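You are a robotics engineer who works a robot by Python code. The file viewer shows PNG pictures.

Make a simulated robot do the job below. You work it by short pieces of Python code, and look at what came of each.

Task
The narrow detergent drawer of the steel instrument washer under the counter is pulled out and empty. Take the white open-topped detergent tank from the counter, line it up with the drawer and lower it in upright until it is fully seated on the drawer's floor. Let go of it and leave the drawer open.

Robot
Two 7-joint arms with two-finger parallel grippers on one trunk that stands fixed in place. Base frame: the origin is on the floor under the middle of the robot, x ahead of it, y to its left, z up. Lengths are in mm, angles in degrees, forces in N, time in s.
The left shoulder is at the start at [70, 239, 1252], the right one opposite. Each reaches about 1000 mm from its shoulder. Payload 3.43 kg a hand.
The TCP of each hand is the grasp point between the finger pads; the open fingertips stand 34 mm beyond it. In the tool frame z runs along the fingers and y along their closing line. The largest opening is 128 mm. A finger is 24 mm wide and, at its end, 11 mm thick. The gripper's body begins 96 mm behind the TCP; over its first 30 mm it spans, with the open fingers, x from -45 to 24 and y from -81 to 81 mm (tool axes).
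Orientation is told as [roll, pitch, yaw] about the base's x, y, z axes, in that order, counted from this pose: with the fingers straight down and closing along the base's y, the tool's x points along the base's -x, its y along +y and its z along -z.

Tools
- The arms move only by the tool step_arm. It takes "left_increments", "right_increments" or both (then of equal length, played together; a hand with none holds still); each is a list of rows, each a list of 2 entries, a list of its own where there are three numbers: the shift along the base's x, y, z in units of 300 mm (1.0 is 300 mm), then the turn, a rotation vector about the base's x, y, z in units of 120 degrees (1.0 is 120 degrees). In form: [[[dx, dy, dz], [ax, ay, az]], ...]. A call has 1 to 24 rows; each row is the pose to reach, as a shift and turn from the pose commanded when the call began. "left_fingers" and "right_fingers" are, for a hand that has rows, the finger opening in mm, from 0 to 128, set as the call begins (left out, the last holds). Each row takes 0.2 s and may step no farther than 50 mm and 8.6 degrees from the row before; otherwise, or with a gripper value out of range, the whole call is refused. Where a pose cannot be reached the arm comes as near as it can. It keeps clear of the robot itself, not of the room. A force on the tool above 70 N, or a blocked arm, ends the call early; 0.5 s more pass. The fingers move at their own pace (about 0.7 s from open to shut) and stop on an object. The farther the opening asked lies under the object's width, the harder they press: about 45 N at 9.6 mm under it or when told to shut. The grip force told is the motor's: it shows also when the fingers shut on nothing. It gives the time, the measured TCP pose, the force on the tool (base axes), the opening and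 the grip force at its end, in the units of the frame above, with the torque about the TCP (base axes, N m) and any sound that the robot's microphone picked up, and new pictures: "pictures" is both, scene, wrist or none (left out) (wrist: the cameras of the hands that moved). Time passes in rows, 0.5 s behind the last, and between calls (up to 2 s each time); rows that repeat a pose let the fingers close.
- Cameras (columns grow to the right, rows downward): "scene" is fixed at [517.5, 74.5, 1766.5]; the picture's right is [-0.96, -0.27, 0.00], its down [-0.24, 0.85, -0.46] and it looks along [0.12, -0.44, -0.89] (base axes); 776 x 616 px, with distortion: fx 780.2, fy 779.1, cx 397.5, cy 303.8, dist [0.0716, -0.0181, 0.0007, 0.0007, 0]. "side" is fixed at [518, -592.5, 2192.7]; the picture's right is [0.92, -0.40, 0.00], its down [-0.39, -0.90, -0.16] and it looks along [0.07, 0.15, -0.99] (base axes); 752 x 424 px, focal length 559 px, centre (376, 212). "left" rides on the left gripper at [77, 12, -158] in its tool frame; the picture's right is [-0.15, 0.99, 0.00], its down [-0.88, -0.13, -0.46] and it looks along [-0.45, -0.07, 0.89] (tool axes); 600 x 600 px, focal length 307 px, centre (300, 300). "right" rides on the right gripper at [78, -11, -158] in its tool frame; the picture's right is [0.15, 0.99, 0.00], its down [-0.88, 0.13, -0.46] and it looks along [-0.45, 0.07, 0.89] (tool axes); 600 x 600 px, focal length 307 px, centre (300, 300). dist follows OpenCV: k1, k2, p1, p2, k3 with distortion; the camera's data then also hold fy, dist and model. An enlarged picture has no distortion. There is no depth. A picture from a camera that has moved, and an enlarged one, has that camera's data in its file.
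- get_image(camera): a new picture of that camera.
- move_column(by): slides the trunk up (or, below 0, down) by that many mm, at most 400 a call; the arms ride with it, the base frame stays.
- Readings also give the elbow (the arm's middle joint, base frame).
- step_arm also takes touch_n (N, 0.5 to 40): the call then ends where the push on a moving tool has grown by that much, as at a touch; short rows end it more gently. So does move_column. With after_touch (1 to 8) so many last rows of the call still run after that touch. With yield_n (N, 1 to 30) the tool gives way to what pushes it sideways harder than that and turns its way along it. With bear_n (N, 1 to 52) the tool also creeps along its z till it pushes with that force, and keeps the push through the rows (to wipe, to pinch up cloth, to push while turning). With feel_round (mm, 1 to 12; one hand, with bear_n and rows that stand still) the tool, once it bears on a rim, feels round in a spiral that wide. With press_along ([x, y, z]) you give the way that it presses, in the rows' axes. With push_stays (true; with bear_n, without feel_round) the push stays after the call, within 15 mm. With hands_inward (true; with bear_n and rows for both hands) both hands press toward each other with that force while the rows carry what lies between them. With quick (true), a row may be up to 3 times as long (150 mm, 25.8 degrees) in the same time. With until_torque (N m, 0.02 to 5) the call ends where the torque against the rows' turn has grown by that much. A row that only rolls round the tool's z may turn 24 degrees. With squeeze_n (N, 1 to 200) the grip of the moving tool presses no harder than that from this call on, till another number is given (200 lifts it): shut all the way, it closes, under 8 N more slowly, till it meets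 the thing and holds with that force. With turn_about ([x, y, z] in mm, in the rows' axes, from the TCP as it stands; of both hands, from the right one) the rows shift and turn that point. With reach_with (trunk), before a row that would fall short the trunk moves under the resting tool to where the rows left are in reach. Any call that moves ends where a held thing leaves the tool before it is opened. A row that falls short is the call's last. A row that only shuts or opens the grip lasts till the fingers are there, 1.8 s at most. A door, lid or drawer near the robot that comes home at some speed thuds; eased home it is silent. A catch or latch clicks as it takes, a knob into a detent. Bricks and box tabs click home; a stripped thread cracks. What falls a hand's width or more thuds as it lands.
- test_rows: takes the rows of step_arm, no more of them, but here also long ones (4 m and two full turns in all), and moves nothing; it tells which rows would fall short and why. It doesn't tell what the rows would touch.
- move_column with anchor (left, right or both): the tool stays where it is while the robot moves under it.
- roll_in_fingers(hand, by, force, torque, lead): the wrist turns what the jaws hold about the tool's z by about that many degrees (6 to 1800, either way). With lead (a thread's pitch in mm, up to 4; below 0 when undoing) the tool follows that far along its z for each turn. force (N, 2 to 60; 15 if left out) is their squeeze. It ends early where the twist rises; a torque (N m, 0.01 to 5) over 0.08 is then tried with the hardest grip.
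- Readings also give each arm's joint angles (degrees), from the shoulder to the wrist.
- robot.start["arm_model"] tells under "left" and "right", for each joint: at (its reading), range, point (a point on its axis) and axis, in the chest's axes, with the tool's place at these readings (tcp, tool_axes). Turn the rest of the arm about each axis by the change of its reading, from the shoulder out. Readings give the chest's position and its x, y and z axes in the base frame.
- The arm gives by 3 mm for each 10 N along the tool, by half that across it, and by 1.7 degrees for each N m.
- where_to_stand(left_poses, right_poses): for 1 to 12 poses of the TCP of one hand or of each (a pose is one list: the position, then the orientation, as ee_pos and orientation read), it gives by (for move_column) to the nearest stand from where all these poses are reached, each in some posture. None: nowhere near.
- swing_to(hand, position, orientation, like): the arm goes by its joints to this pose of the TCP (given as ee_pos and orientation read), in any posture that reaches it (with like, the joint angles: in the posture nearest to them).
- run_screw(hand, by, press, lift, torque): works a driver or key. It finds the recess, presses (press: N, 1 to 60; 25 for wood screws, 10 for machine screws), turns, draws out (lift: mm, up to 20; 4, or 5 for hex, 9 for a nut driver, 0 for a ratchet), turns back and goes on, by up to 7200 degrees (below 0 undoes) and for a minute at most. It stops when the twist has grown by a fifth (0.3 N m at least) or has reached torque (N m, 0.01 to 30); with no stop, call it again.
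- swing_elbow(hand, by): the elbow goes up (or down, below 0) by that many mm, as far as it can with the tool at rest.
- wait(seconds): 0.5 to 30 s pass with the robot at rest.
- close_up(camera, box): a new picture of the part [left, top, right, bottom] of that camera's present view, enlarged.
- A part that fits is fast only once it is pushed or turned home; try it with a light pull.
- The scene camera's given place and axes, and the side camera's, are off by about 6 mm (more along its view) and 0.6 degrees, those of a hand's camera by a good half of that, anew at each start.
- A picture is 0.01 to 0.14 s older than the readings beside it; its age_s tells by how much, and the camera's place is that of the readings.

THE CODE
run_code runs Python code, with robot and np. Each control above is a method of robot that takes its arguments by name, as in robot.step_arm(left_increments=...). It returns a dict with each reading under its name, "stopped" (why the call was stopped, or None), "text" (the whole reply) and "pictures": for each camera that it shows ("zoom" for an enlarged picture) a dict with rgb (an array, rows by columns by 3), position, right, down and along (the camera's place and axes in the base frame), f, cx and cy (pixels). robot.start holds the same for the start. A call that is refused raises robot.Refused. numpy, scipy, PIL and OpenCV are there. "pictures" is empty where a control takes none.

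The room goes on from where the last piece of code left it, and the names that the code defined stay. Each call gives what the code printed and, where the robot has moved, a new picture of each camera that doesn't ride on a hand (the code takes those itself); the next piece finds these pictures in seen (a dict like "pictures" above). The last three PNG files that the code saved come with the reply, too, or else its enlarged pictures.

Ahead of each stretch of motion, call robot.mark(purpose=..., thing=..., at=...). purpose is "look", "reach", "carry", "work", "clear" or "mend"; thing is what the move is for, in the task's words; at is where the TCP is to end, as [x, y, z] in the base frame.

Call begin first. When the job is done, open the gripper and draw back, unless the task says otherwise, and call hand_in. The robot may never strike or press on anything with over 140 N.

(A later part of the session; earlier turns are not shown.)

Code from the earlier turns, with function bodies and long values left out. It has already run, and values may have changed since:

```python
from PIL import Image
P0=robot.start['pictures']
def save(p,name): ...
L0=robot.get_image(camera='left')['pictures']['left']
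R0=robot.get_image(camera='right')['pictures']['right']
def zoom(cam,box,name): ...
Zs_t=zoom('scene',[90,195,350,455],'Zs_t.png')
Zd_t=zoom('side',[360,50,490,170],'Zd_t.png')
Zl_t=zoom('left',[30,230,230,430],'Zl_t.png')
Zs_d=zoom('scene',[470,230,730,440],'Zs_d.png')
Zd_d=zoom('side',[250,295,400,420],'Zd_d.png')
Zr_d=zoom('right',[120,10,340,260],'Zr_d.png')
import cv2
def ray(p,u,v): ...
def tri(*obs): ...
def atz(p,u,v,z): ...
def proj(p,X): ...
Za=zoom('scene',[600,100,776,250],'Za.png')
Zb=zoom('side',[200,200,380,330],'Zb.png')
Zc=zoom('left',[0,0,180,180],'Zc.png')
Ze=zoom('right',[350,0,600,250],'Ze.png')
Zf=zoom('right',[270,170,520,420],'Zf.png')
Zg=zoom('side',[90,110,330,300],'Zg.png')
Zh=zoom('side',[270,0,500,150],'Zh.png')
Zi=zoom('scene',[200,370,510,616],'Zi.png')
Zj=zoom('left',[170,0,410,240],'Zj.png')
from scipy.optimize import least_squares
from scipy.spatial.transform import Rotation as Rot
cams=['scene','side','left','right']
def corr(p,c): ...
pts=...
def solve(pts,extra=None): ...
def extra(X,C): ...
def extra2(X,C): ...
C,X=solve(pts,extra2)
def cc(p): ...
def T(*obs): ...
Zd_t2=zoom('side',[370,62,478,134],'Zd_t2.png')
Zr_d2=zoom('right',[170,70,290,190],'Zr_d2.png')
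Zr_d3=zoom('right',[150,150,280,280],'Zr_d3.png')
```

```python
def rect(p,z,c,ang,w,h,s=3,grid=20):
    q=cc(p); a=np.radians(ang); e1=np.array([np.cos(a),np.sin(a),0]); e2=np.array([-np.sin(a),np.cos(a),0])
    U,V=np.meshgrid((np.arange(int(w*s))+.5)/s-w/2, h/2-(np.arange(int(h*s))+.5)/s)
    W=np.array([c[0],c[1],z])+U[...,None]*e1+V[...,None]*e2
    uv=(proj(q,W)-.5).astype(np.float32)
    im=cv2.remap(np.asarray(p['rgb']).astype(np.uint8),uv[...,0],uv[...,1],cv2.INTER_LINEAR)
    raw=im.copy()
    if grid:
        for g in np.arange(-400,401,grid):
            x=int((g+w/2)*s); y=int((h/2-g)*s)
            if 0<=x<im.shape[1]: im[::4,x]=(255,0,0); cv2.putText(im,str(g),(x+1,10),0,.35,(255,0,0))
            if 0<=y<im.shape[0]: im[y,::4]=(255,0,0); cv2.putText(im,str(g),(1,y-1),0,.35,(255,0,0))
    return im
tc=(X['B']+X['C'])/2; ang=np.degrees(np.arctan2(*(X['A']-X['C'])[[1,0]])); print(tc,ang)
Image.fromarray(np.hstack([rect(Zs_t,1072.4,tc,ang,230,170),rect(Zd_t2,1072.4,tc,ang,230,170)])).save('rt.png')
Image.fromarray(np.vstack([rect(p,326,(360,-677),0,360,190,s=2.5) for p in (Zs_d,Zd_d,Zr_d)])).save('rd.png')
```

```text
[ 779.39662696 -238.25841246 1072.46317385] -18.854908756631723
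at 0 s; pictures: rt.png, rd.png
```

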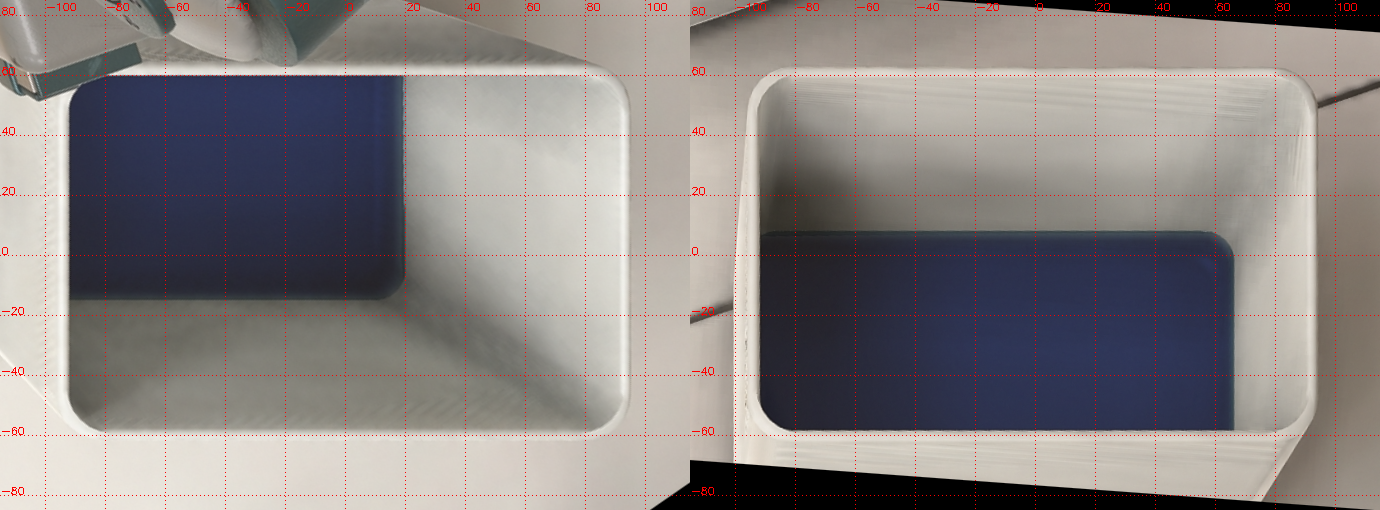

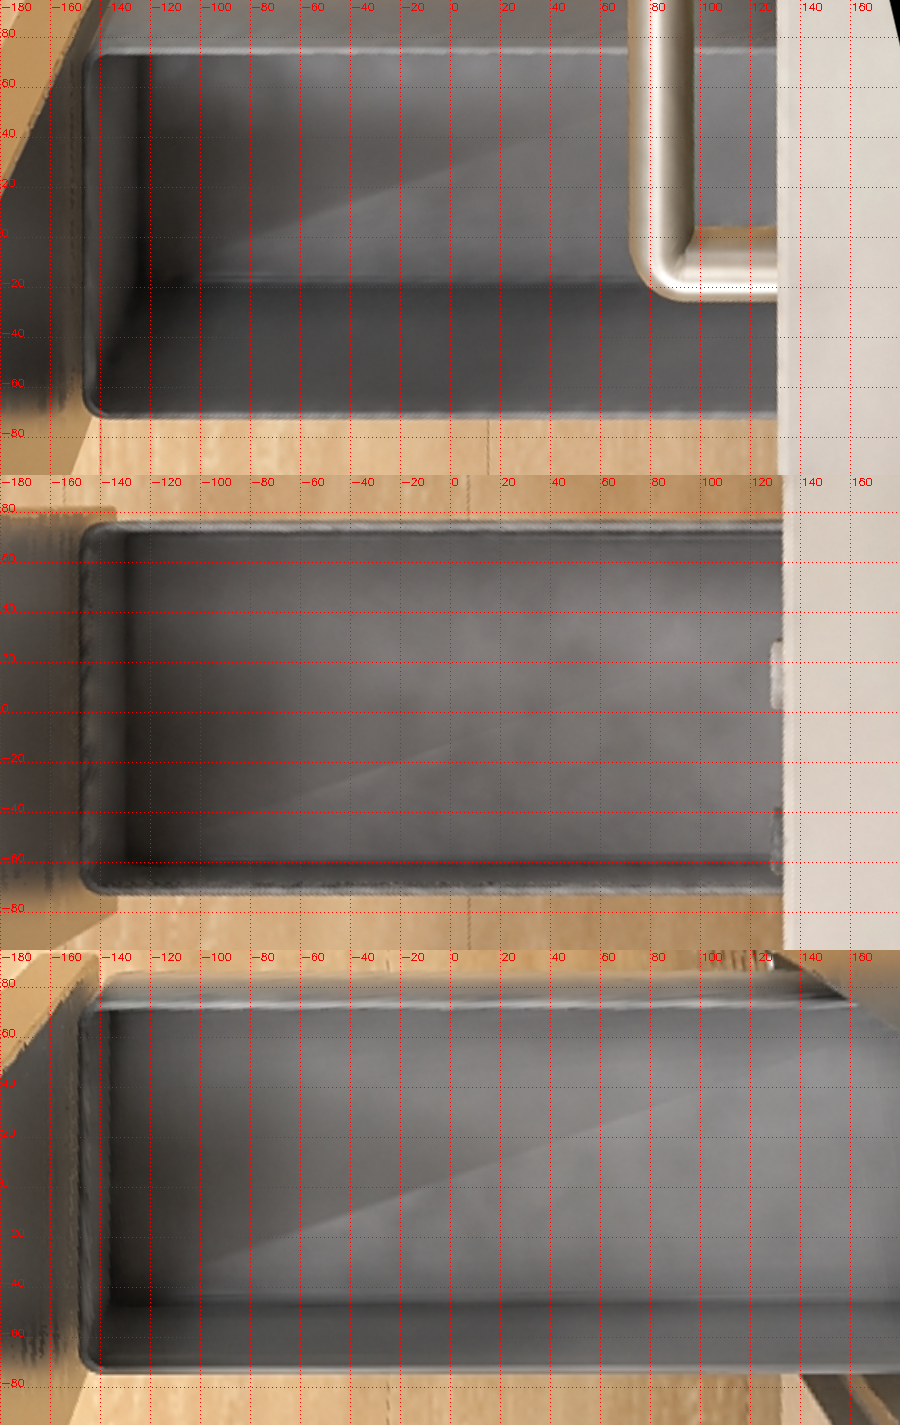

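```python
Zk=zoom('scene',[0,0,280,230],'Zk.png'); Zk['cam']='scene'
yaw=-18.9; a=np.radians(yaw); e1=np.array([np.cos(a),np.sin(a),0]); e2=np.array([-np.sin(a),np.cos(a),0])
tcen=tc+0.8*e2
G=tcen-60.0*e2; G[2]=1035; print(G)
print(robot.where_to_stand(right_poses=[[355,-736,345,0,0,0]])['text'])
print(robot.where_to_stand(right_poses=[[355,-736,345,0,0,0],[355,-736,800,0,0,0]])['text'])
print(robot.where_to_stand(right_poses=[list(G)+[0,0,yaw],[355,-736,1075,0,0,0]])['text'])
p0=np.array(robot.start['right_ee_pos']); l0=np.array(robot.start['left_ee_pos'])
def row(dp,rv): return [[float(v)/300 for v in dp],[float(v)/120 for v in rv]]
Lp=np.array([420,120,1198.5])
r=robot.test_rows(right_increments=[row(G+[0,0,95]-p0,[0,0,yaw]),row(G-p0,[0,0,yaw]),row(G+[0,0,40]-p0,[0,0,yaw]),row(np.array([355,-736,1075])-p0,[0,0,0]),row(np.array([355,-736,800])-p0,[0,0,0]),row(np.array([355,-736,600])-p0,[0,0,0])],left_increments=[row(Lp-l0,[0,0,0])]*6)
print(r)
```

```text
Zk.png (616, 776, 3) {'position': array([ 517.5,   74.5, 1766.5]), 'right': array([-0.9624, -0.2715,  0.    ]), 'down': array([-0.2412,  0.855 , -0.4591]), 'along': array([ 0.1246, -0.4419, -0.8884]), 'f': 2104.9, 'cx': 1058.8, 'cy': 812.1, 'age_s': 0.029}
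[ 760.2207158  -294.26666571 1035.        ]
by: -500.0
by: -400.0
by: 0.0
{'stopped': None, 'text': 'right hand would fall short: row 4, 5, 6 (row 4: joint 7 at its end (1 is at the shoulder); short by 82.0 mm and 3.0 degrees; another posture of the arm reaches the last pose; with reach_with the robot looks for a place from which the rows are in reach)', 'right hand would fall short': 'row 4, 5, 6 (row 4: joint 7 at its end (1 is at the shoulder); short by 82.0 mm and 3.0 degrees; another posture of the arm reaches the last pose; with reach_with the robot looks for a place from which the rows are in reach)', 'pictures': {}}
at 0 s; pictures: scene, side, Zk.png
```

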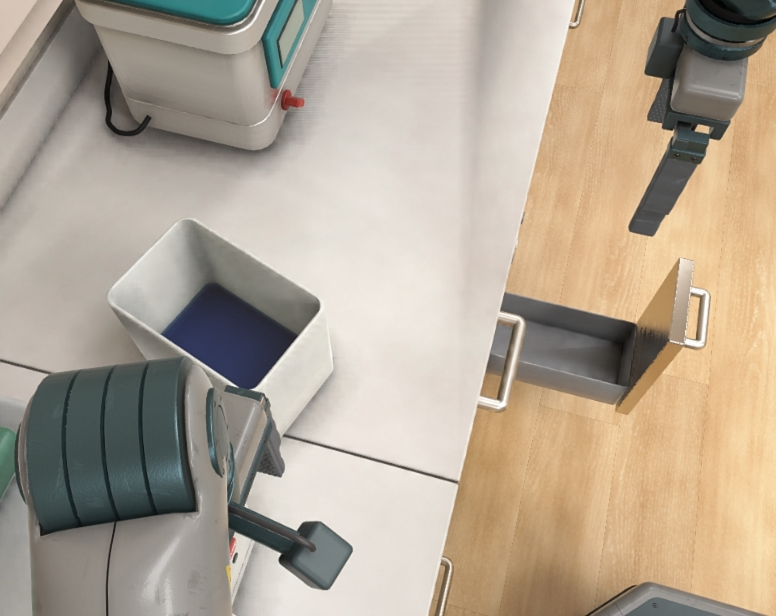

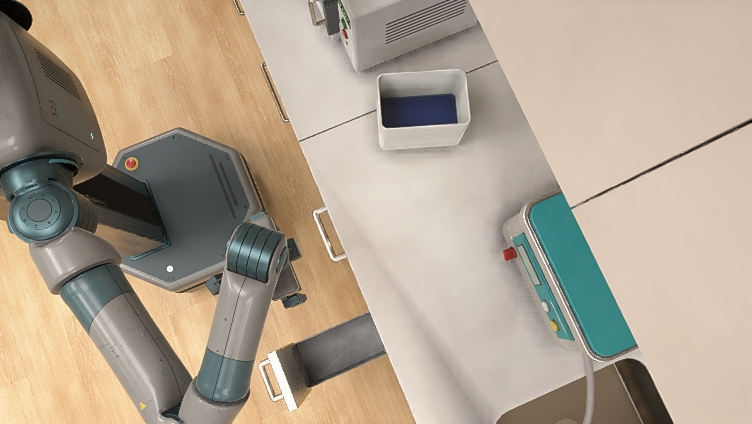

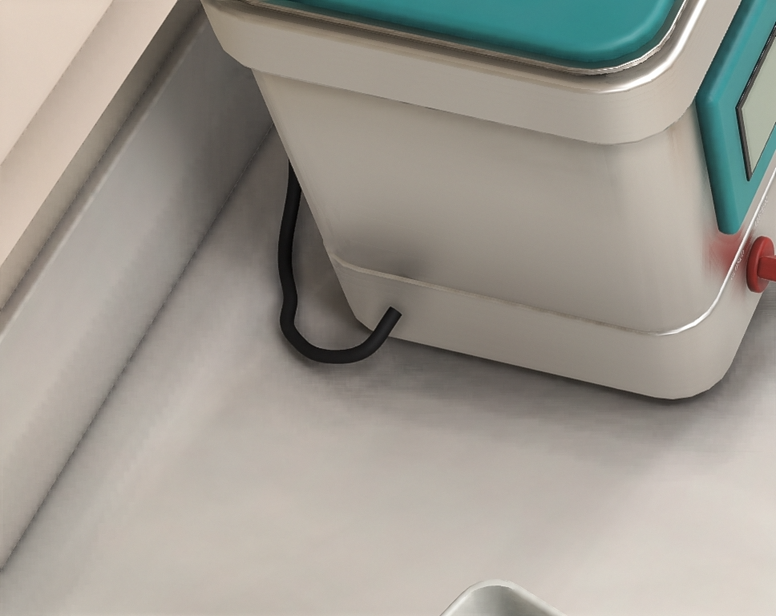

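```python
# cabinet's lower front edge (a line along y)
def xz(p,u,v):
    o,d=ray(cc(p),u,v); return o[[0,2]],d[[0,2]]
for s in [(178,0),(0,262),(103,0),(0,162)]:
    o1,d1=xz(Zk,*s); o2,d2=xz(P0['side'],571,208)
    t=np.linalg.solve(np.c_[d1,-d2],o2-o1); print(s,(o1+t[0]*d1).round())
for P in ([[340,-736,345,0,0,180]],[[340,-736,345,0,0,180],[340,-736,750,0,0,180]],[[340,-616,345,0,0,180]]):
    print(P,robot.where_to_stand(right_poses=P)['text'])
Lp=np.array([380,160,1130.])
Y=yaw-180
r=robot.test_rows(right_increments=[row((G+[0,0,95]-p0)/2,[0,0,Y/2]),row(G+[0,0,95]-p0,[0,0,Y]),row(G-p0,[0,0,Y]),row(G+[0,0,40]-p0,[0,0,Y]),row(np.array([340,-736,1075])-p0,[0,0,-180])]+[row(np.array([340,-736,z])-p0,[0,0,-180]) for z in (900,800,700,650,600,550,500)],left_increments=[row(Lp-l0,[0,0,0])]*12)
print(r['text'])
AM=robot.start['arm_model']
def fk(h,q,chest=None):
    m=AM[h]; R=np.eye(3); t=np.zeros(3); P=[]
    for i in range(7):
        p=np.array(m['point'][i]); ax=np.array(m['axis'][i]); ax=ax/np.linalg.norm(ax)
        P.append(R@p+t)
        Ri=Rot.from_rotvec(ax*np.radians(q[i]-m['at'][i])).as_matrix()
        t=t+R@(p-Ri@p); R=R@Ri
    return np.array(P),R@np.array(m['tcp'])+t,R@np.array(m['tool_axes']).T
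for h in AM:
    P,_,_=fk(h,AM[h]['at']); print(np.linalg.norm(P[3]-P[1]),np.linalg.norm(P[5]-P[3]))
```

```text
(178, 0) [ 833. 1394.]
(0, 262) [ 832. 1396.]
(103, 0) [ 819. 1429.]
(0, 162) [ 820. 1426.]
[[340, -736, 345, 0, 0, 180]] by: -500.0
[[340, -736, 345, 0, 0, 180], [340, -736, 750, 0, 0, 180]] by: -500.0
[[340, -616, 345, 0, 0, 180]] by: -300.0
every row is in reach
429.6151417257079 338.1281561775061
429.68413980504334 338.2214806897989
at 0 s; pictures: scene, side
```

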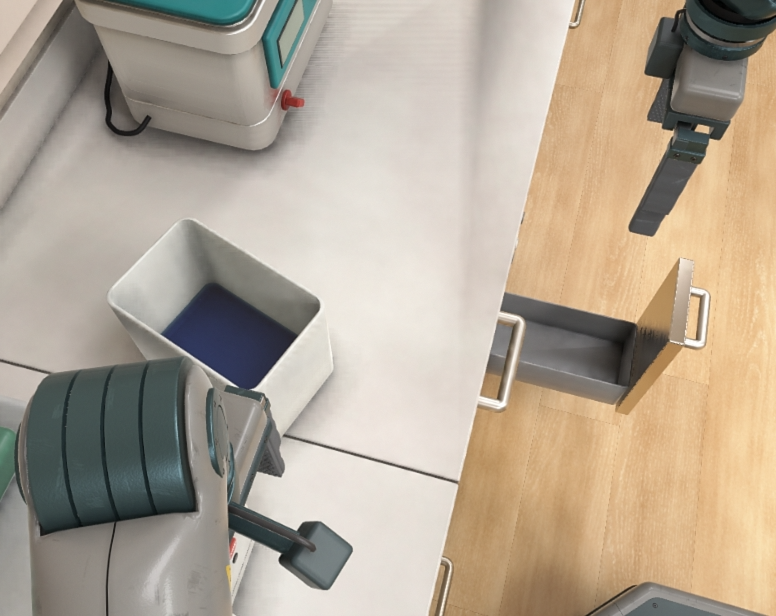

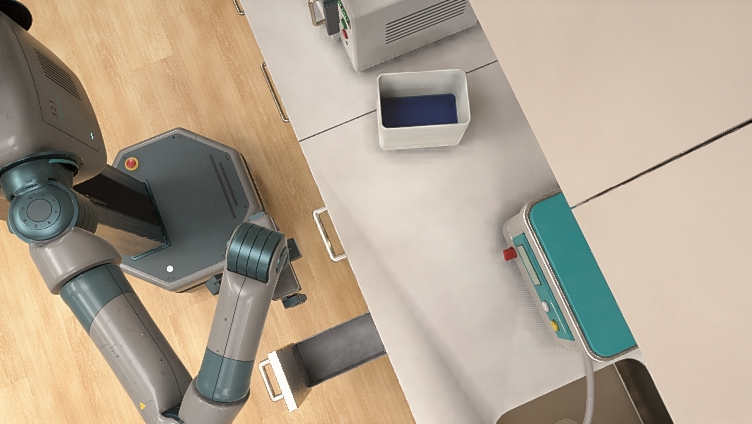

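```python
def ease(n):
    t=np.arange(1,n+1)/n; return t*t*(3-2*t)
cmd={'right':[p0.copy(),Rot.identity()],'left':[l0.copy(),Rot.identity()]}
PRE=G.copy(); PRE[2]=1122
Lp=np.array([385,150,1110.])
n=24; s=ease(n)
w=np.ones(n); w[0]=w[-1]=0.66; ya=np.cumsum(w)/w.sum()*Y
print(np.abs(np.diff(ya)).max())
RR=[row(np.r_[(PRE-p0)[:2]*s[i],(PRE-p0)[2]*s[i]],[0,0,ya[i]]) for i in range(n)]
sl=np.r_[ease(16),np.ones(8)]
LL=[row(np.r_[(Lp-l0)[:2]*sl[i],(Lp-l0)[2]*sl[i]**2],[0,0,0]) for i in range(n)]
print(robot.test_rows(right_increments=RR,left_increments=LL)['text'])
robot.mark(purpose='reach',thing='white detergent tank',at=[float(v) for v in G])
r=robot.step_arm(right_increments=RR,left_increments=LL,right_fingers=56,pictures='wrist')
print(r['text'],r['stopped'])
cmd['right']=[PRE.copy(),Rot.from_euler('z',Y,degrees=True)]; cmd['left'][0]=Lp.copy()
R1=r['pictures']['right']; R1['cam']='right'; save(R1,'R1.png'); r1=r
Image.fromarray(rect(R1,1072.4,tcen,yaw,260,200)).save('rt.png')
```

```text
8.529159519725567
every row is in reach
clock: 6.3
left_ee_pos: [384.9, 151.6, 1111.3]
left_orientation: [0.1, 0.1, 0.1]
left_ft_force: [-0.5, -1.2, -0.5]
left_wrist_torque: [0.02, 0.0, 0.01]
left_grip_width: 128.0
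left_grip_force: 0.1
left_joint angles: [104.0, 39.6, -85.8, 139.6, -73.2, 90.3, -79.5]
left_elbow: [409.6, 487.6, 1338.4]
right_ee_pos: [759.8, -291.7, 1123.4]
right_orientation: [0.2, -0.2, 161.1]
right_ft_force: [0.7, 0.0, 0.1]
right_wrist_torque: [0.0, 0.04, 0.04]
right_grip_width: 55.9
right_grip_force: 0.1
right_joint angles: [96.9, 30.7, -84.4, 60.4, -89.4, 100.8, 49.0]
right_elbow: [451.6, -428.4, 1299.1]
left joints allow a turn about the tool's z of: [100.0, -260.0]
right joints allow a turn about the tool's z of: [120.0, -220.0]
trunk travel left (down, up): [-732.0, 208.0]
chest position: [6.3, -0.1, 1250.4]
chest axes: [[1.0, 0.0, -0.0044], [0.0, 1.0, 0.0002], [0.0044, -0.0002, 1.0]] None
at 6 s; pictures: scene, side, R1.png, rt.png
```

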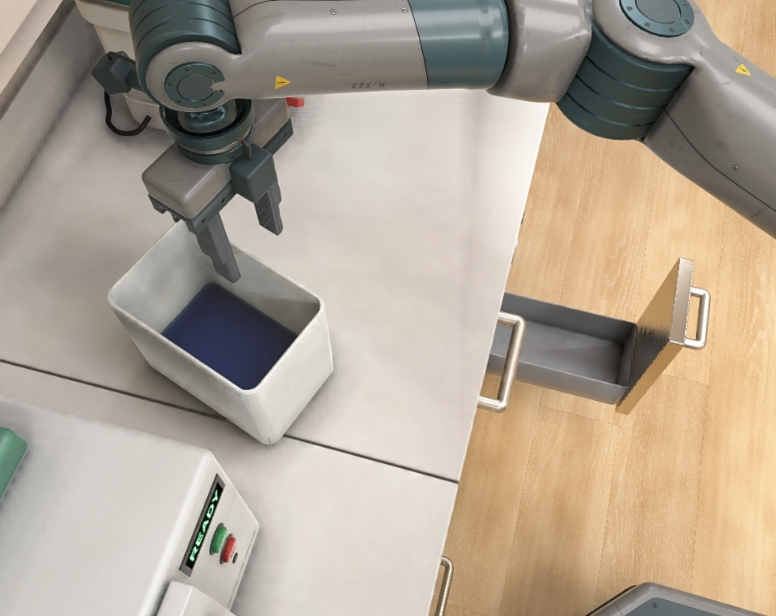

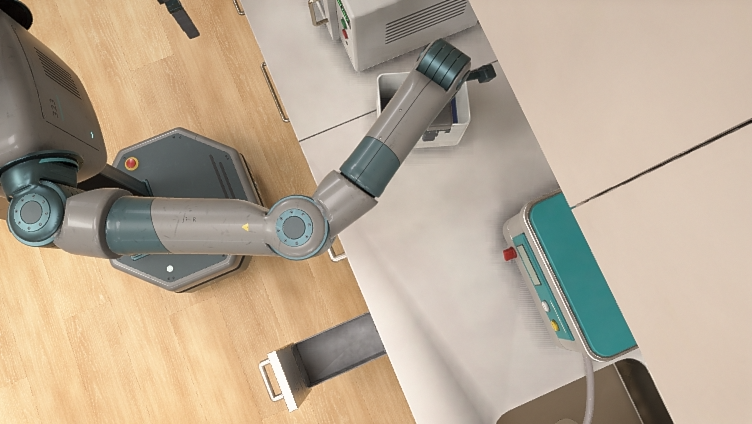

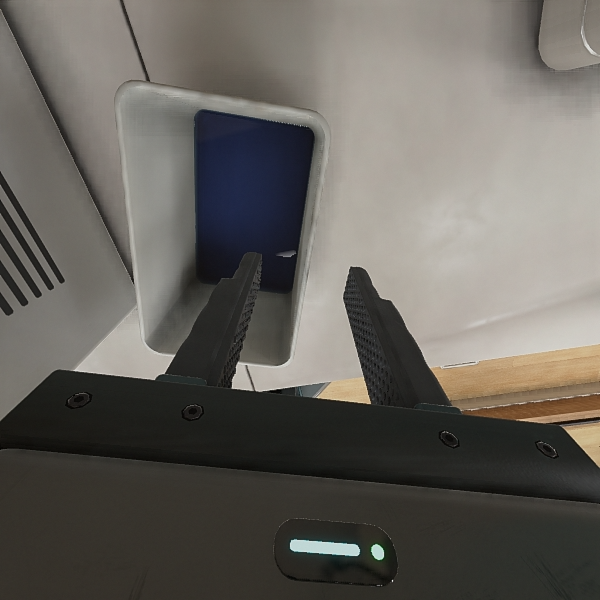

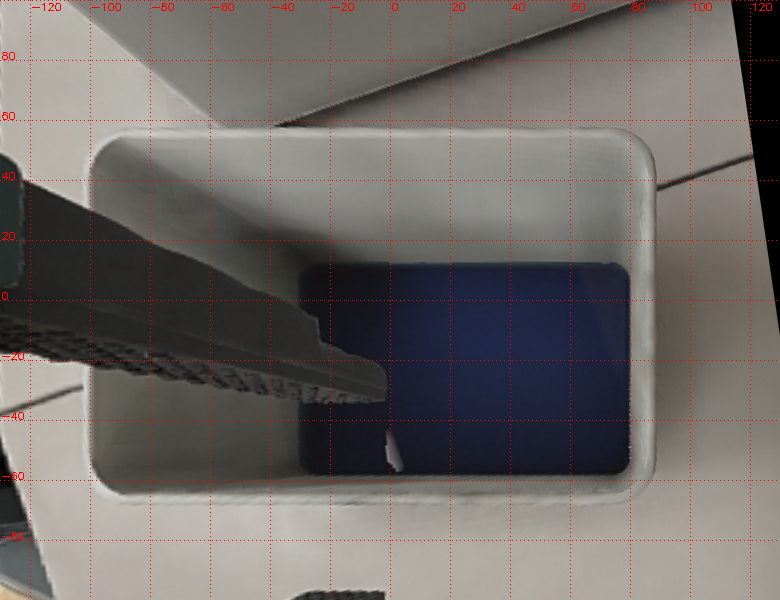

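```python
def zoom(cam,box,name=None):
    r=robot.close_up(camera=cam,box=box)
    p=r['pictures']['zoom']; p['cam']=cam
    if name: save(p,name)
    return p
Y1=zoom('right',[80,60,400,380],'Y1.png')
Y2=zoom('right',[200,220,410,430],'Y2.png')
Y3=zoom('scene',[90,180,360,455],'Y3.png')
print(Y1['position'],R1['position'],Y1['along'],R1['along'])
print(robot.get_image(camera='right')['text'])
```

```text
[ 835.1 -308.6 1281.4] [ 835.1 -308.6 1281.4] [-0.4514  0.0816 -0.8886] [-0.4514  0.0816 -0.8886]
taken
at 6 s; pictures: Y1.png, Y2.png, Y3.png
```

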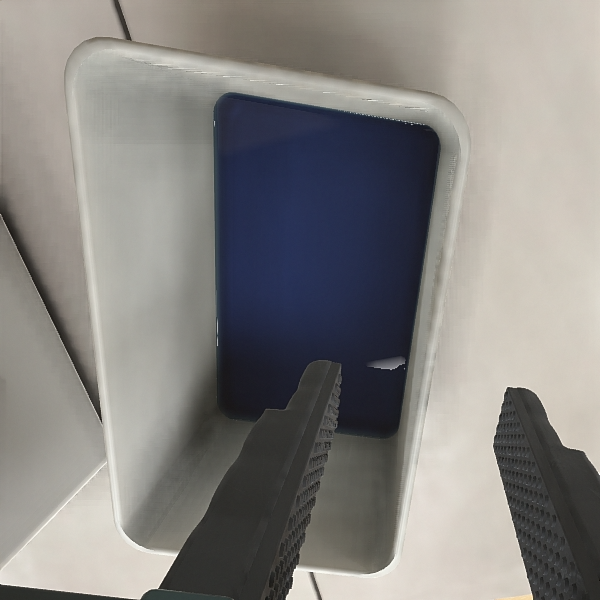

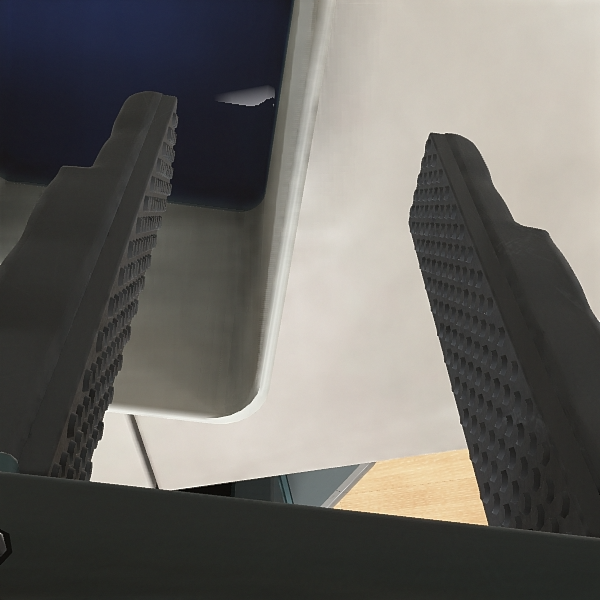

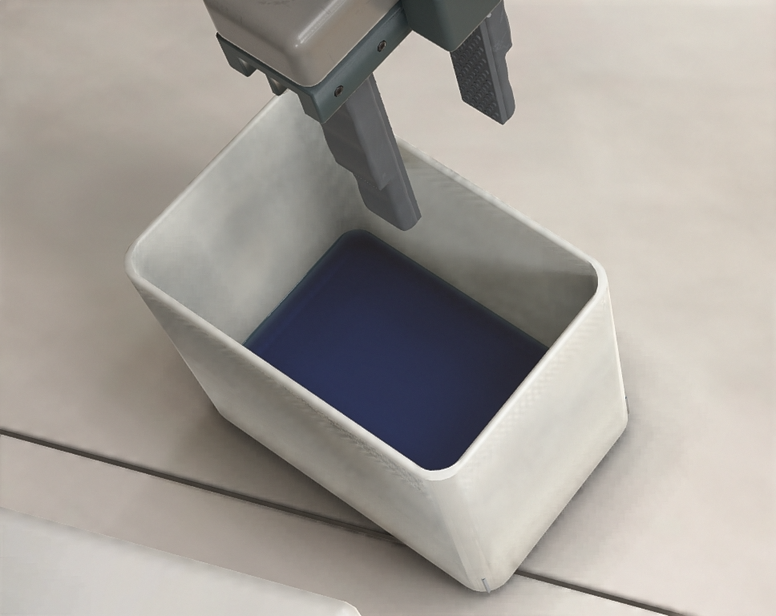

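```python
def pose(r,h='right'):
    R=Rot.from_euler('xyz',r[h+'_orientation'],degrees=True).as_matrix()@np.diag([-1,1,-1])
    return np.array(r[h+'_ee_pos']),R
def tp(r,v,h='right'):
    p,R=pose(r,h); return p+R@np.array(v,float)
def corners(p,c,an,u0,u1,v0,v1):
    a=np.radians(an); E1=np.array([np.cos(a),np.sin(a),0]); E2=np.array([-np.sin(a),np.cos(a),0]); c=np.array([c[0],c[1],1072.4])
    return {k:(p,*(proj(cc(p),c+u*E1+v*E2)-.5)) for k,(u,v) in dict(A=(u1,v0),B=(u1,v1),C=(u0,v0),D=(u0,v1)).items()}
cs=[corners(Zs_t,tc,ang,-94.7,94.7,-60.7,62.7),corners(Zd_t,tc,ang,-95.3,94,-61,62.3),corners(Y1,tcen,yaw,-102.5,88.5,-67.7,57.3)]
for k in 'ABCD': pts[k]=[c[k] for c in cs]
pts['C'].append((Zl_t,52,198))
pts['seam'].append((R1,253.5,390.5))
C_old=C
def extra3(X,C,show=False):
    r=extra2(X,C)+[X['A'][2]-X['D'][2]]
    hw=11
    f=[]
    for p,rr,v,uv,s in [(Y2,r1,(hw,-28,34),(177,96),4),(Y2,r1,(hw,28,34),(431,133),4),(Y2,r1,(-hw,28,34),(409,224),4),
                      (Zf,robot.start,(hw,64,34),(320,251),4),(Zf,robot.start,(-hw,64,34),(298,325),4),(Zr_d3,robot.start,(hw,-64,34),(253,442),7),
                      (Y3,r1,(-hw,28,34),(503,124),2),(Y3,r1,(-hw,-28,34),(420,215),2)]:
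        e=proj(corr(p,C[p['cam']]),tp(rr,v))-np.array(uv)-.5
        if show: print(v,e.round(1))
        f+=list(e/s)
    return r+f
extra3(X if 'D' in X else {**X,'D':X['A']},C,True)
C,X=solve(pts,extra3)
print(np.round(extra3(X,C,True),1))
tcen=np.mean([X[k] for k in 'ABCD'],0); d=X['A']+X['B']-X['C']-X['D']; print(tcen,np.degrees(np.arctan2(d[1],d[0])),np.linalg.norm(d)/2,np.linalg.norm(X['B']+X['D']-X['A']-X['C'])/2)
print('rim',T((Zs_d,501,274),(Zd_d,316,320),(Zr_d,234,170)),T((Zs_d,474,462),(Zd_d,258,171),(Zr_d,368,194),(Zc,158,98)))
Image.fromarray(np.hstack([rect(p,tcen[2],tcen,yaw,230,170) for p in (Y1,Y3)])).save('rt.png')
```

```text
(11, -28, 34) [-21.7 -24.1]
(11, 28, 34) [-29.  -26.1]
(-11, 28, 34) [-26.  -30.1]
(11, 64, 34) [ -7.1 -14.4]
(-11, 64, 34) [ -7.6 -17.9]
(11, -64, 34) [  0.7 -22.3]
(-11, 28, 34) [-2.2  3.7]
(-11, -28, 34) [2.2 0.9]
scene [ 3.4  -4.42  3.93  0.19  0.86 -0.02]
side [ 0.47  1.76 -1.07  0.03 -0.09 -0.53]
left [ 1.03 -3.1   2.59  0.27  0.05 -0.01]
right [-4.13 -4.3   3.37 -0.33 -0.06  0.07]
A [ 847.3 -326.8 1072. ] [[1.8, -1.8], [-1.5, -0.4], [-1.1, -1.1]]
B [ 887.2 -209.7 1071.8] [[1.0, -0.8], [-1.5, -0.5], [-0.5, -0.7]]
C [ 669.  -265.5 1072.4] [[0.1, -1.4], [0.8, -1.5], [-1.3, -2.2], [-0.6, -2.4]]
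f1 [ 203.9 -772.3  555.3] [[0.3, -0.2], [0.8, -0.4], [0.2, -0.4]]
f2 [ 178.7 -772.5  555.7] [[-0.5, 0.7], [0.6, 0.4], [-0.1, -0.6]]
f3 [ 178.4 -599.9  555.2] [[0.2, -0.2], [-1.1, 0.9], [0.5, 1.5]]
f4 [ 203.9 -599.9  555.1] [[1.3, -0.0], [0.2, -0.3], [0.5, 0.7]]
fb [ 203.5 -599.4  202.9] [[-1.2, -0.2], [-0.5, -0.1], [-0.6, -0.7], [-0.2, 0.2]]
seam [ 499.2 -169.4  906.6] [[1.0, 0.3], [0.1, 1.7], [0.4, 0.4], [0.7, 1.4], [1.5, -0.5]]
s1 [229.1 -98.9 253.4] [[-0.1, -0.1], [-0.2, -0.5], [-0.3, 0.1]]
s2 [232.9  87.6 253.4] [[-0.3, 0.1], [0.7, -0.4], [0.1, -0.6]]
s3 [ 80.5 239.8 253.4] [[-0.1, -0.2], [0.1, -0.3]]
s4 [  96.9 -231.4  253.4] [[0.1, 0.2], [-0.3, 0.2], [0.1, 0.0]]
s5 [-106.5  236.   253.5] [[-0.4, -0.2], [-0.1, -0.7]]
D [ 708.3 -148.6 1072.1] [[1.1, -0.4], [-0.1, -0.8], [-0.4, -0.9]]
(11, -28, 34) [-3.6 -0.3]
(11, 28, 34) [-12.1  -3. ]
(-11, 28, 34) [-9.9 -8.5]
(11, 64, 34) [6.1 4.4]
(-11, 64, 34) [ 5.1 -0.4]
(11, -64, 34) [30.4 16.4]
(-11, 28, 34) [-4.9  1.9]
(-11, -28, 34) [-0.7 -0.8]
[ 0.2 -0.3 -0.4  0.1  0.2  0.  -0.   0.  -0.1 -0.5  0.5 -1.5  0.1 -0.5
  0.3  0.1  0.   0.5  0.1 -0.1 -0.9 -0.1 -3.  -0.8 -2.5 -2.1  1.5  1.1
  1.3 -0.1  4.3  2.3 -2.4  1.  -0.4 -0.4]
[ 777.94839857 -237.62583185 1072.04908183] -18.926158041796693 188.77152394002175 123.54257642745074
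rim (array([ 208.8, -754. ,  320.3]), [0.5, 0.5, 0.8]) (array([ 209.3, -603.6,  322.4]), [1.9, 0.3, 0.2, 1.5])
at 6 s; pictures: rt.png
```

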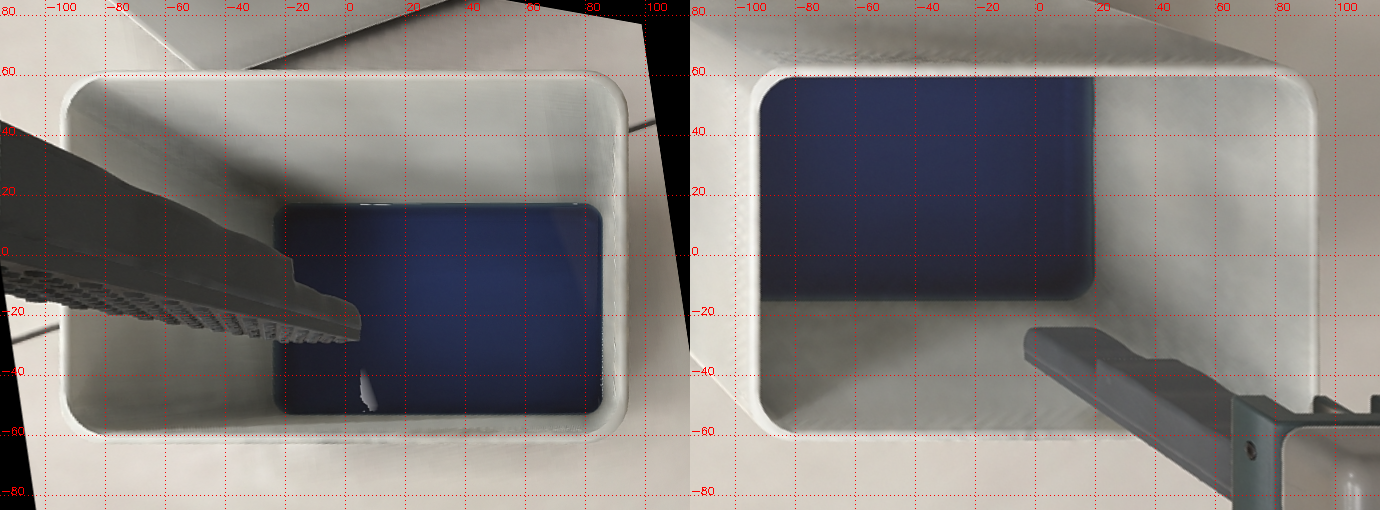

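```python
dp=np.array([0.2,-1.3,-91.])
RR=[row(dp*s,[0,0,0]) for s in ease(6)]
r=robot.step_arm(right_increments=RR,right_fingers=40)
print(r['right_ee_pos'],r['right_ft_force'],r['stopped'])
if r['stopped'] is None and np.linalg.norm(r['right_ft_force'])<4:
    r=robot.step_arm(right_increments=[row([0,0,0],[0,0,0])],right_fingers=0,pictures='wrist')
    print(r['text'])
    R2=r['pictures']['right']; R2['cam']='right'; save(R2,'R2.png'); r2=r
```

```text
[759.5, -293.0, 1034.5] [0.0, -0.2, -0.1] None
clock: 8.5
left_ee_pos: [385.2, 151.2, 1111.7]
left_orientation: [0.1, 0.1, 0.1]
left_ft_force: [0.8, 0.5, -0.4]
left_mean force: [0.19, 0.0, -0.28]
left_wrist_torque: [-0.03, 0.0, 0.0]
left_grip_width: 128.0
left_grip_force: 0.2
left_joint angles: [104.0, 39.6, -85.8, 139.6, -73.2, 90.3, -79.5]
left_elbow: [410.8, 486.8, 1338.3]
right_ee_pos: [757.8, -294.8, 1034.6]
right_orientation: [0.0, 0.0, 161.2]
right_ft_force: [0.3, -2.5, 0.7]
right_mean force: [0.22, -0.25, 0.35]
right_wrist_torque: [0.31, 0.29, 0.07]
right_grip_width: 3.6
right_grip_force: 45.0
right_joint angles: [89.8, 32.4, -85.6, 63.9, -92.2, 93.6, 50.3]
right_elbow: [449.1, -440.1, 1253.2]
right joints allow a turn about the tool's z of: [120.0, -220.0]
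trunk travel left (down, up): [-732.0, 208.0]
chest position: [6.3, -0.3, 1250.4]
chest axes: [[1.0, -0.0001, -0.0044], [0.0001, 1.0, 0.0003], [0.0044, -0.0003, 1.0]]
at 9 s; pictures: scene, side, R2.png
```

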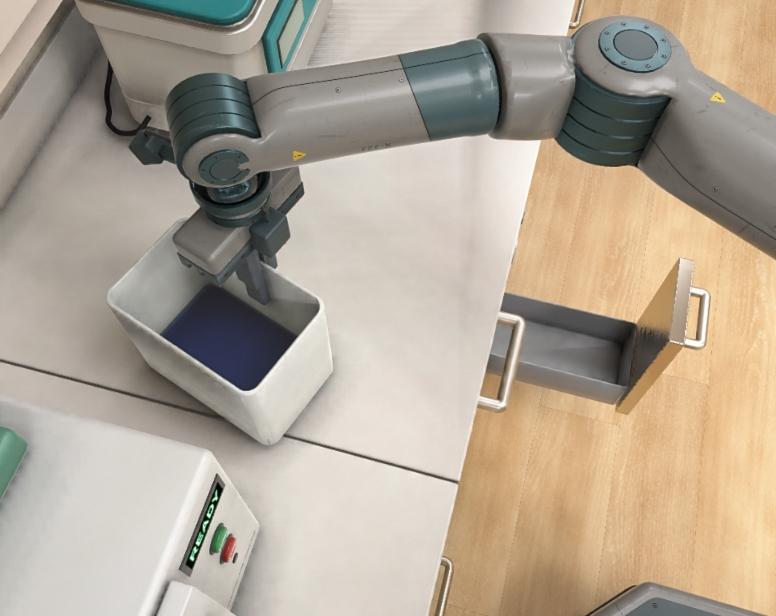

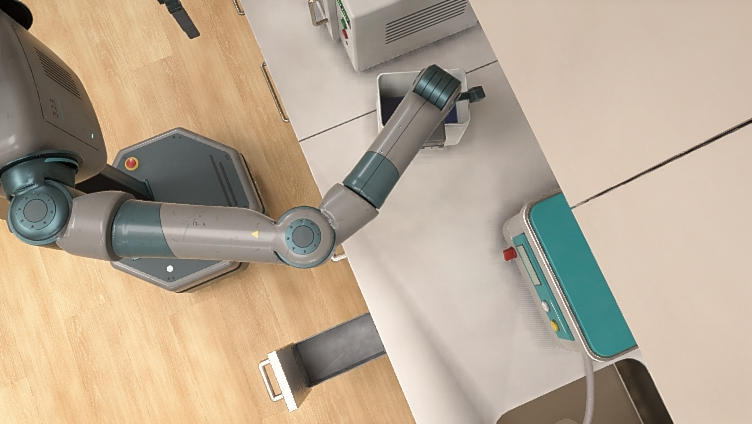

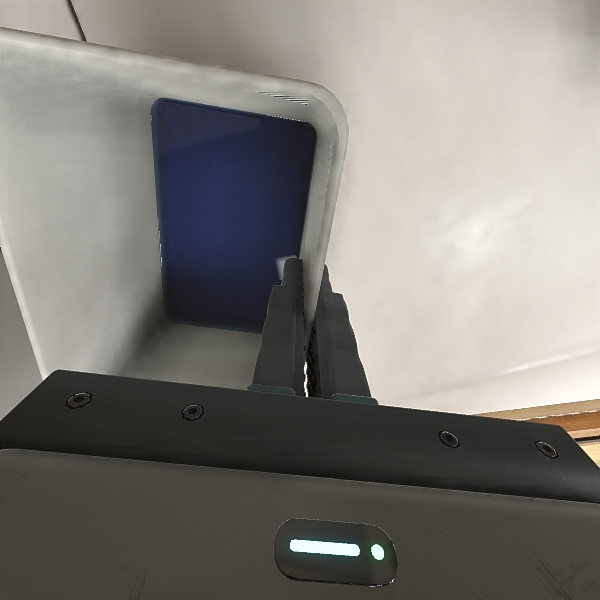

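```python
robot.mark(purpose='carry',thing='white detergent tank',at=[340,-738,345])
RR=[row(np.array([0,0,45])*s,[0,0,0]) for s in ease(5)]
r=robot.step_arm(right_increments=RR,pictures='wrist')
print(r['text'],r['stopped'])
R3=r['pictures']['right']; R3['cam']='right'; save(R3,'R3.png'); r3=r
Y4=zoom('scene',[80,160,360,455],'Y4.png')
print(R2['position'],R3['position'])
```

```text
clock: 10.1
left_ee_pos: [385.9, 150.2, 1111.9]
left_orientation: [0.1, 0.1, 0.1]
left_ft_force: [-0.9, -0.5, 0.1]
left_wrist_torque: [-0.02, 0.0, -0.01]
left_grip_width: 128.0
left_grip_force: 0.1
left_joint angles: [104.0, 39.6, -85.7, 139.6, -73.1, 90.3, -79.5]
left_elbow: [410.8, 486.8, 1338.3]
right_ee_pos: [758.8, -294.9, 1077.6]
right_orientation: [-0.2, 0.0, 161.2]
right_ft_force: [0.6, 0.1, -6.5]
right_wrist_torque: [-0.37, 0.1, -0.02]
right_grip_width: 3.7
right_grip_force: 45.3
right_joint angles: [93.2, 32.1, -84.7, 63.1, -90.9, 97.1, 50.0]
right_elbow: [446.2, -436.1, 1274.4]
right joints allow a turn about the tool's z of: [120.0, -220.0]
trunk travel left (down, up): [-732.0, 208.0]
chest position: [5.7, -0.5, 1251.0]
chest axes: [[1.0, 0.0, -0.0051], [0.0, 1.0, 0.0005], [0.0051, -0.0005, 1.0]] None
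[ 834.2 -310.6 1190.4] [ 834.5 -310.2 1235.9]
at 10 s; pictures: scene, side, R3.png, Y4.png
```

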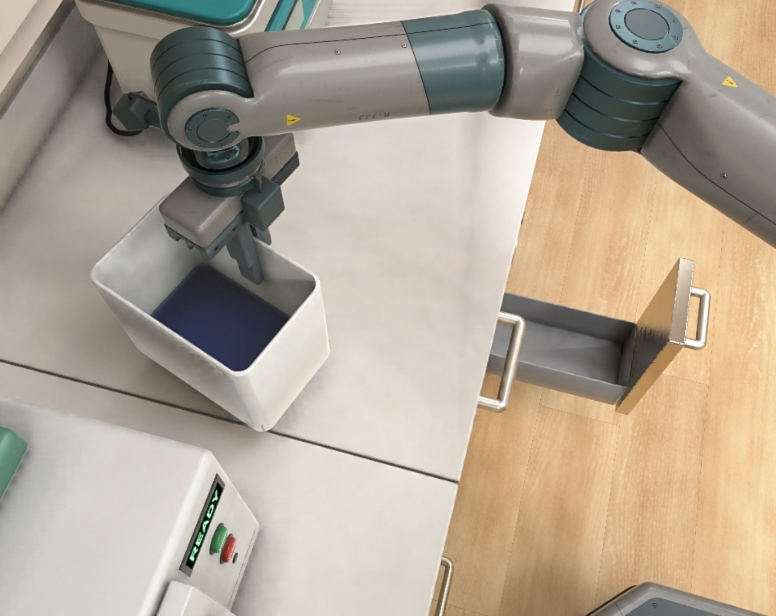

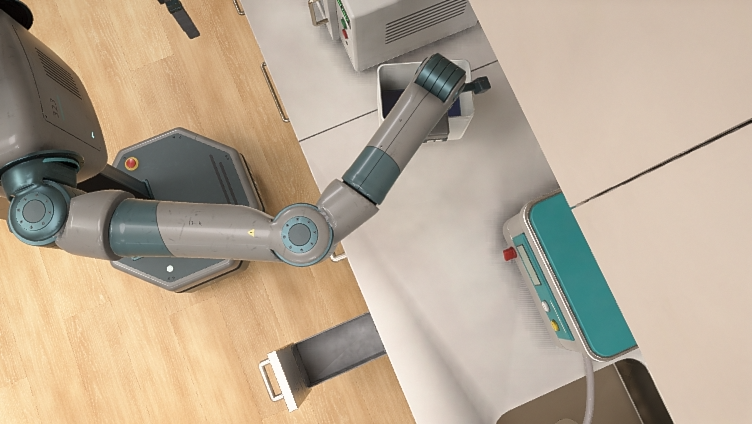

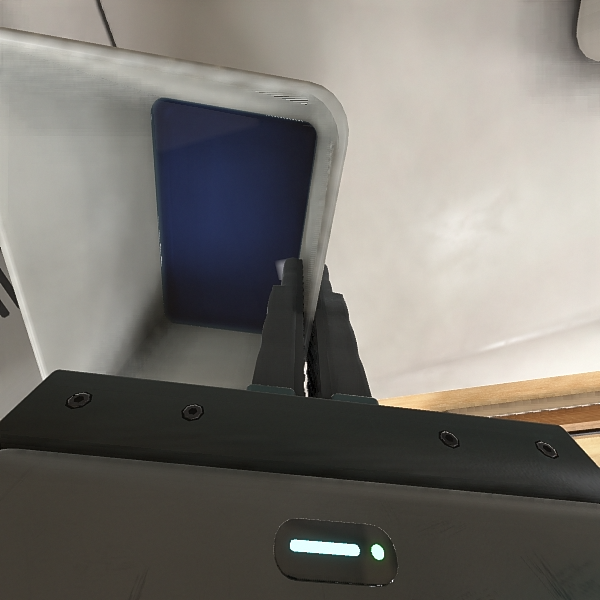

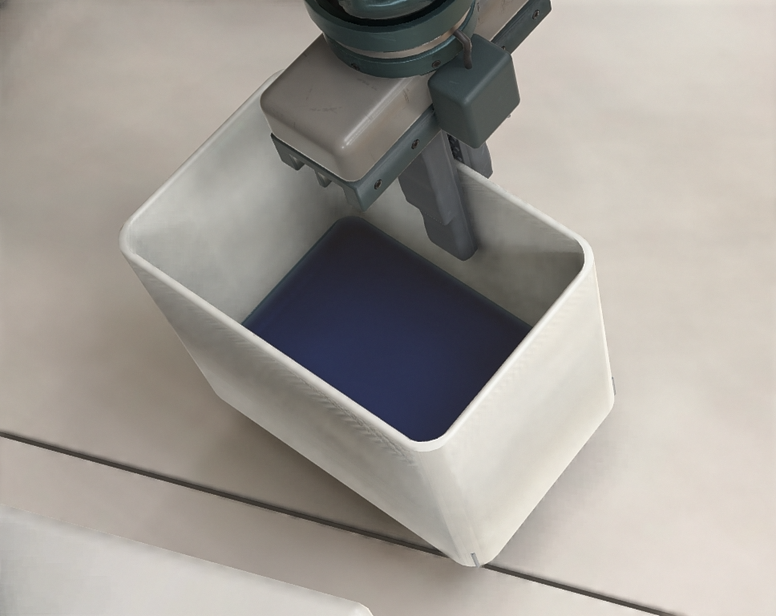

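```python
cur=np.array([760.4,-295.6,1076.]); tgt=np.array([342,-738,765.])
corner=np.array([tgt[0],tgt[1],cur[2]]); u=(corner-cur)/np.linalg.norm(corner-cur)
a_=corner-u*110; b_=corner-[0,0,110]
t=np.linspace(0,1,60)[:,None]
path=np.vstack([cur+(a_-cur)*t,((1-t)**2*a_+2*t*(1-t)*corner+t**2*b_)[1:],(b_+(tgt-b_)*t)[1:]])
S=np.r_[0,np.cumsum(np.linalg.norm(np.diff(path,axis=0),axis=1))]
w=np.ones(24); w[:4]=[.15,.4,.65,.88]; w[-4:]=[.88,.65,.4,.15]
ss=np.cumsum(w)/w.sum()*S[-1]
W=np.stack([np.interp(ss,S,path[:,k]) for k in range(3)],1)
ya=np.r_[ease(15),np.ones(9)]*18.9
print(np.c_[W,ya].round(0)[10:],np.diff(ss).max())
RR=[row(W[i]-cur,[0,0,ya[i]]) for i in range(24)]
tr=robot.test_rows(right_increments=RR)['text']; print(tr)
ok=all((p[2]-125>935) or (p[0]+100<480) for p in path)
print(ok)
if ok and tr.startswith('every'):
    r=robot.step_arm(right_increments=RR,pictures='wrist')
    print(r['text'],r['stopped'])
    R4=r['pictures']['right']; R4['cam']='right'; save(R4,'R4.png'); r4=r; print(R4['position'])
    L4=robot.get_image(camera='left')['pictures']['left']; save(L4,'L4.png')
```

```text
[[ 489. -583. 1076.   16.]
 [ 459. -615. 1076.   17.]
 [ 429. -646. 1076.   18.]
 [ 399. -678. 1074.   19.]
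 [ 371. -708. 1060.   19.]
 [ 351. -729. 1028.   19.]
 [ 343. -737.  986.   19.]
 [ 342. -738.  943.   19.]
 [ 342. -738.  899.   19.]
 [ 342. -738.  856.   19.]
 [ 342. -738.  817.   19.]
 [ 342. -738.  789.   19.]
 [ 342. -738.  772.   19.]
 [ 342. -738.  765.   19.]] 43.57458131752139
every row is in reach
True
clock: 16.4
left_ee_pos: [385.9, 149.5, 1111.7]
left_orientation: [0.1, 0.1, 0.1]
left_ft_force: [0.3, 0.2, 0.2]
left_wrist_torque: [-0.01, -0.01, 0.01]
left_grip_width: 128.0
left_grip_force: 0.0
left_joint angles: [103.8, 39.8, -85.9, 139.3, -73.4, 90.4, -80.0]
left_elbow: [410.2, 491.0, 1334.4]
right_ee_pos: [340.7, -737.0, 767.2]
right_orientation: [0.0, 0.1, 179.9]
right_ft_force: [-0.3, 0.2, -5.7]
right_wrist_torque: [-0.34, -0.06, -0.02]
right_grip_width: 3.7
right_grip_force: 44.9
right_joint angles: [72.2, 90.2, -114.7, 84.2, -84.7, 47.4, -7.8]
right_elbow: [91.2, -669.3, 1227.9]
right joints allow a turn about the tool's z of: [180.0, -160.0]
trunk travel left (down, up): [-732.0, 208.0]
chest position: [3.0, -2.3, 1251.1]
chest axes: [[1.0, 0.0, -0.003], [0.0, 1.0, 0.0022], [0.003, -0.0022, 1.0]] None
[ 416.6 -727.3  924.7]
at 16 s; pictures: scene, side, R4.png, L4.png
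```

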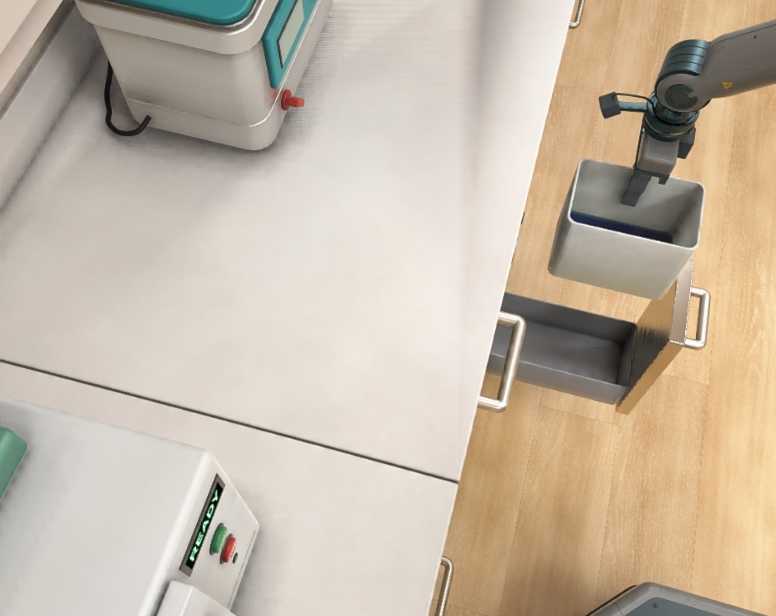

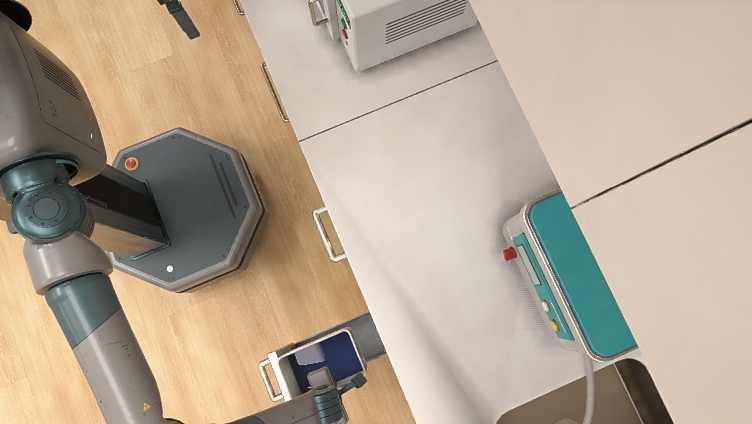

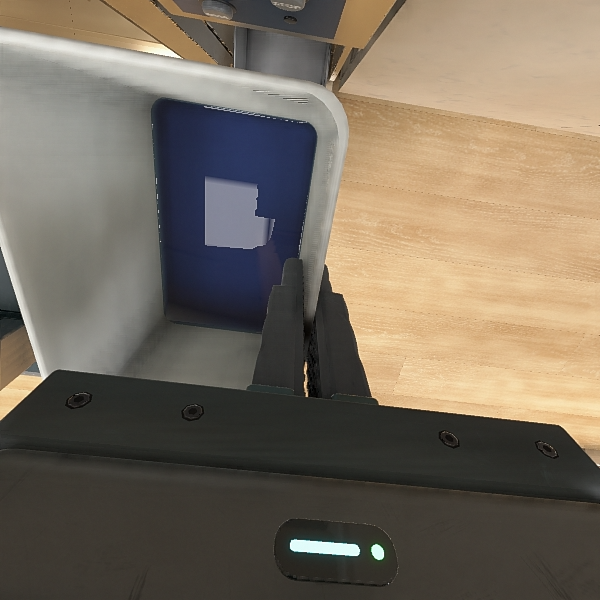

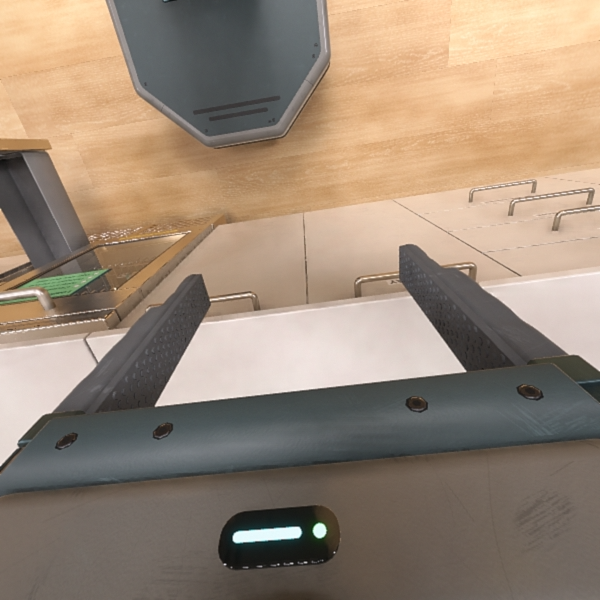

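```python
Y5=zoom('scene',[490,140,730,420],'Y5.png')
Y6=zoom('side',[250,305,400,424],'Y6.png')
Image.fromarray(np.hstack([rect(p,765+40,(342,-678),0,230,170) for p in (Y5,Y6)])).save('rt.png')
print('buttons',T((Zd_d,546,115),(Zr_d,241,505)),T((Zd_d,574,181),(Zr_d,180,496)), T((Zr_d3,170,294),(R4,290,19)))
print('floor',T((Zs_d,458,333),(Zd_d,328,298),(Zr_d,260,188),(Zc,90,172)))
for uv in [(326,80),(331,45)]: print(atz(cc(R4),*uv,322))
```

```text
buttons (array([ 491.2, -650.4,  670.8]), [0.1, 0.1]) (array([ 491.9, -705.5,  666.5]), [0.4, 0.4]) (array([ 495.5, -704.4,  625.1]), [1.1, 1.1])
floor (array([ 212.7, -748.4,  223.3]), [2.4, 1.8, 1.4, 2.4])
[ 511.5 -751.9  322. ]
[ 556.  -751.6  322. ]
at 16 s; pictures: Y5.png, Y6.png, rt.png
```

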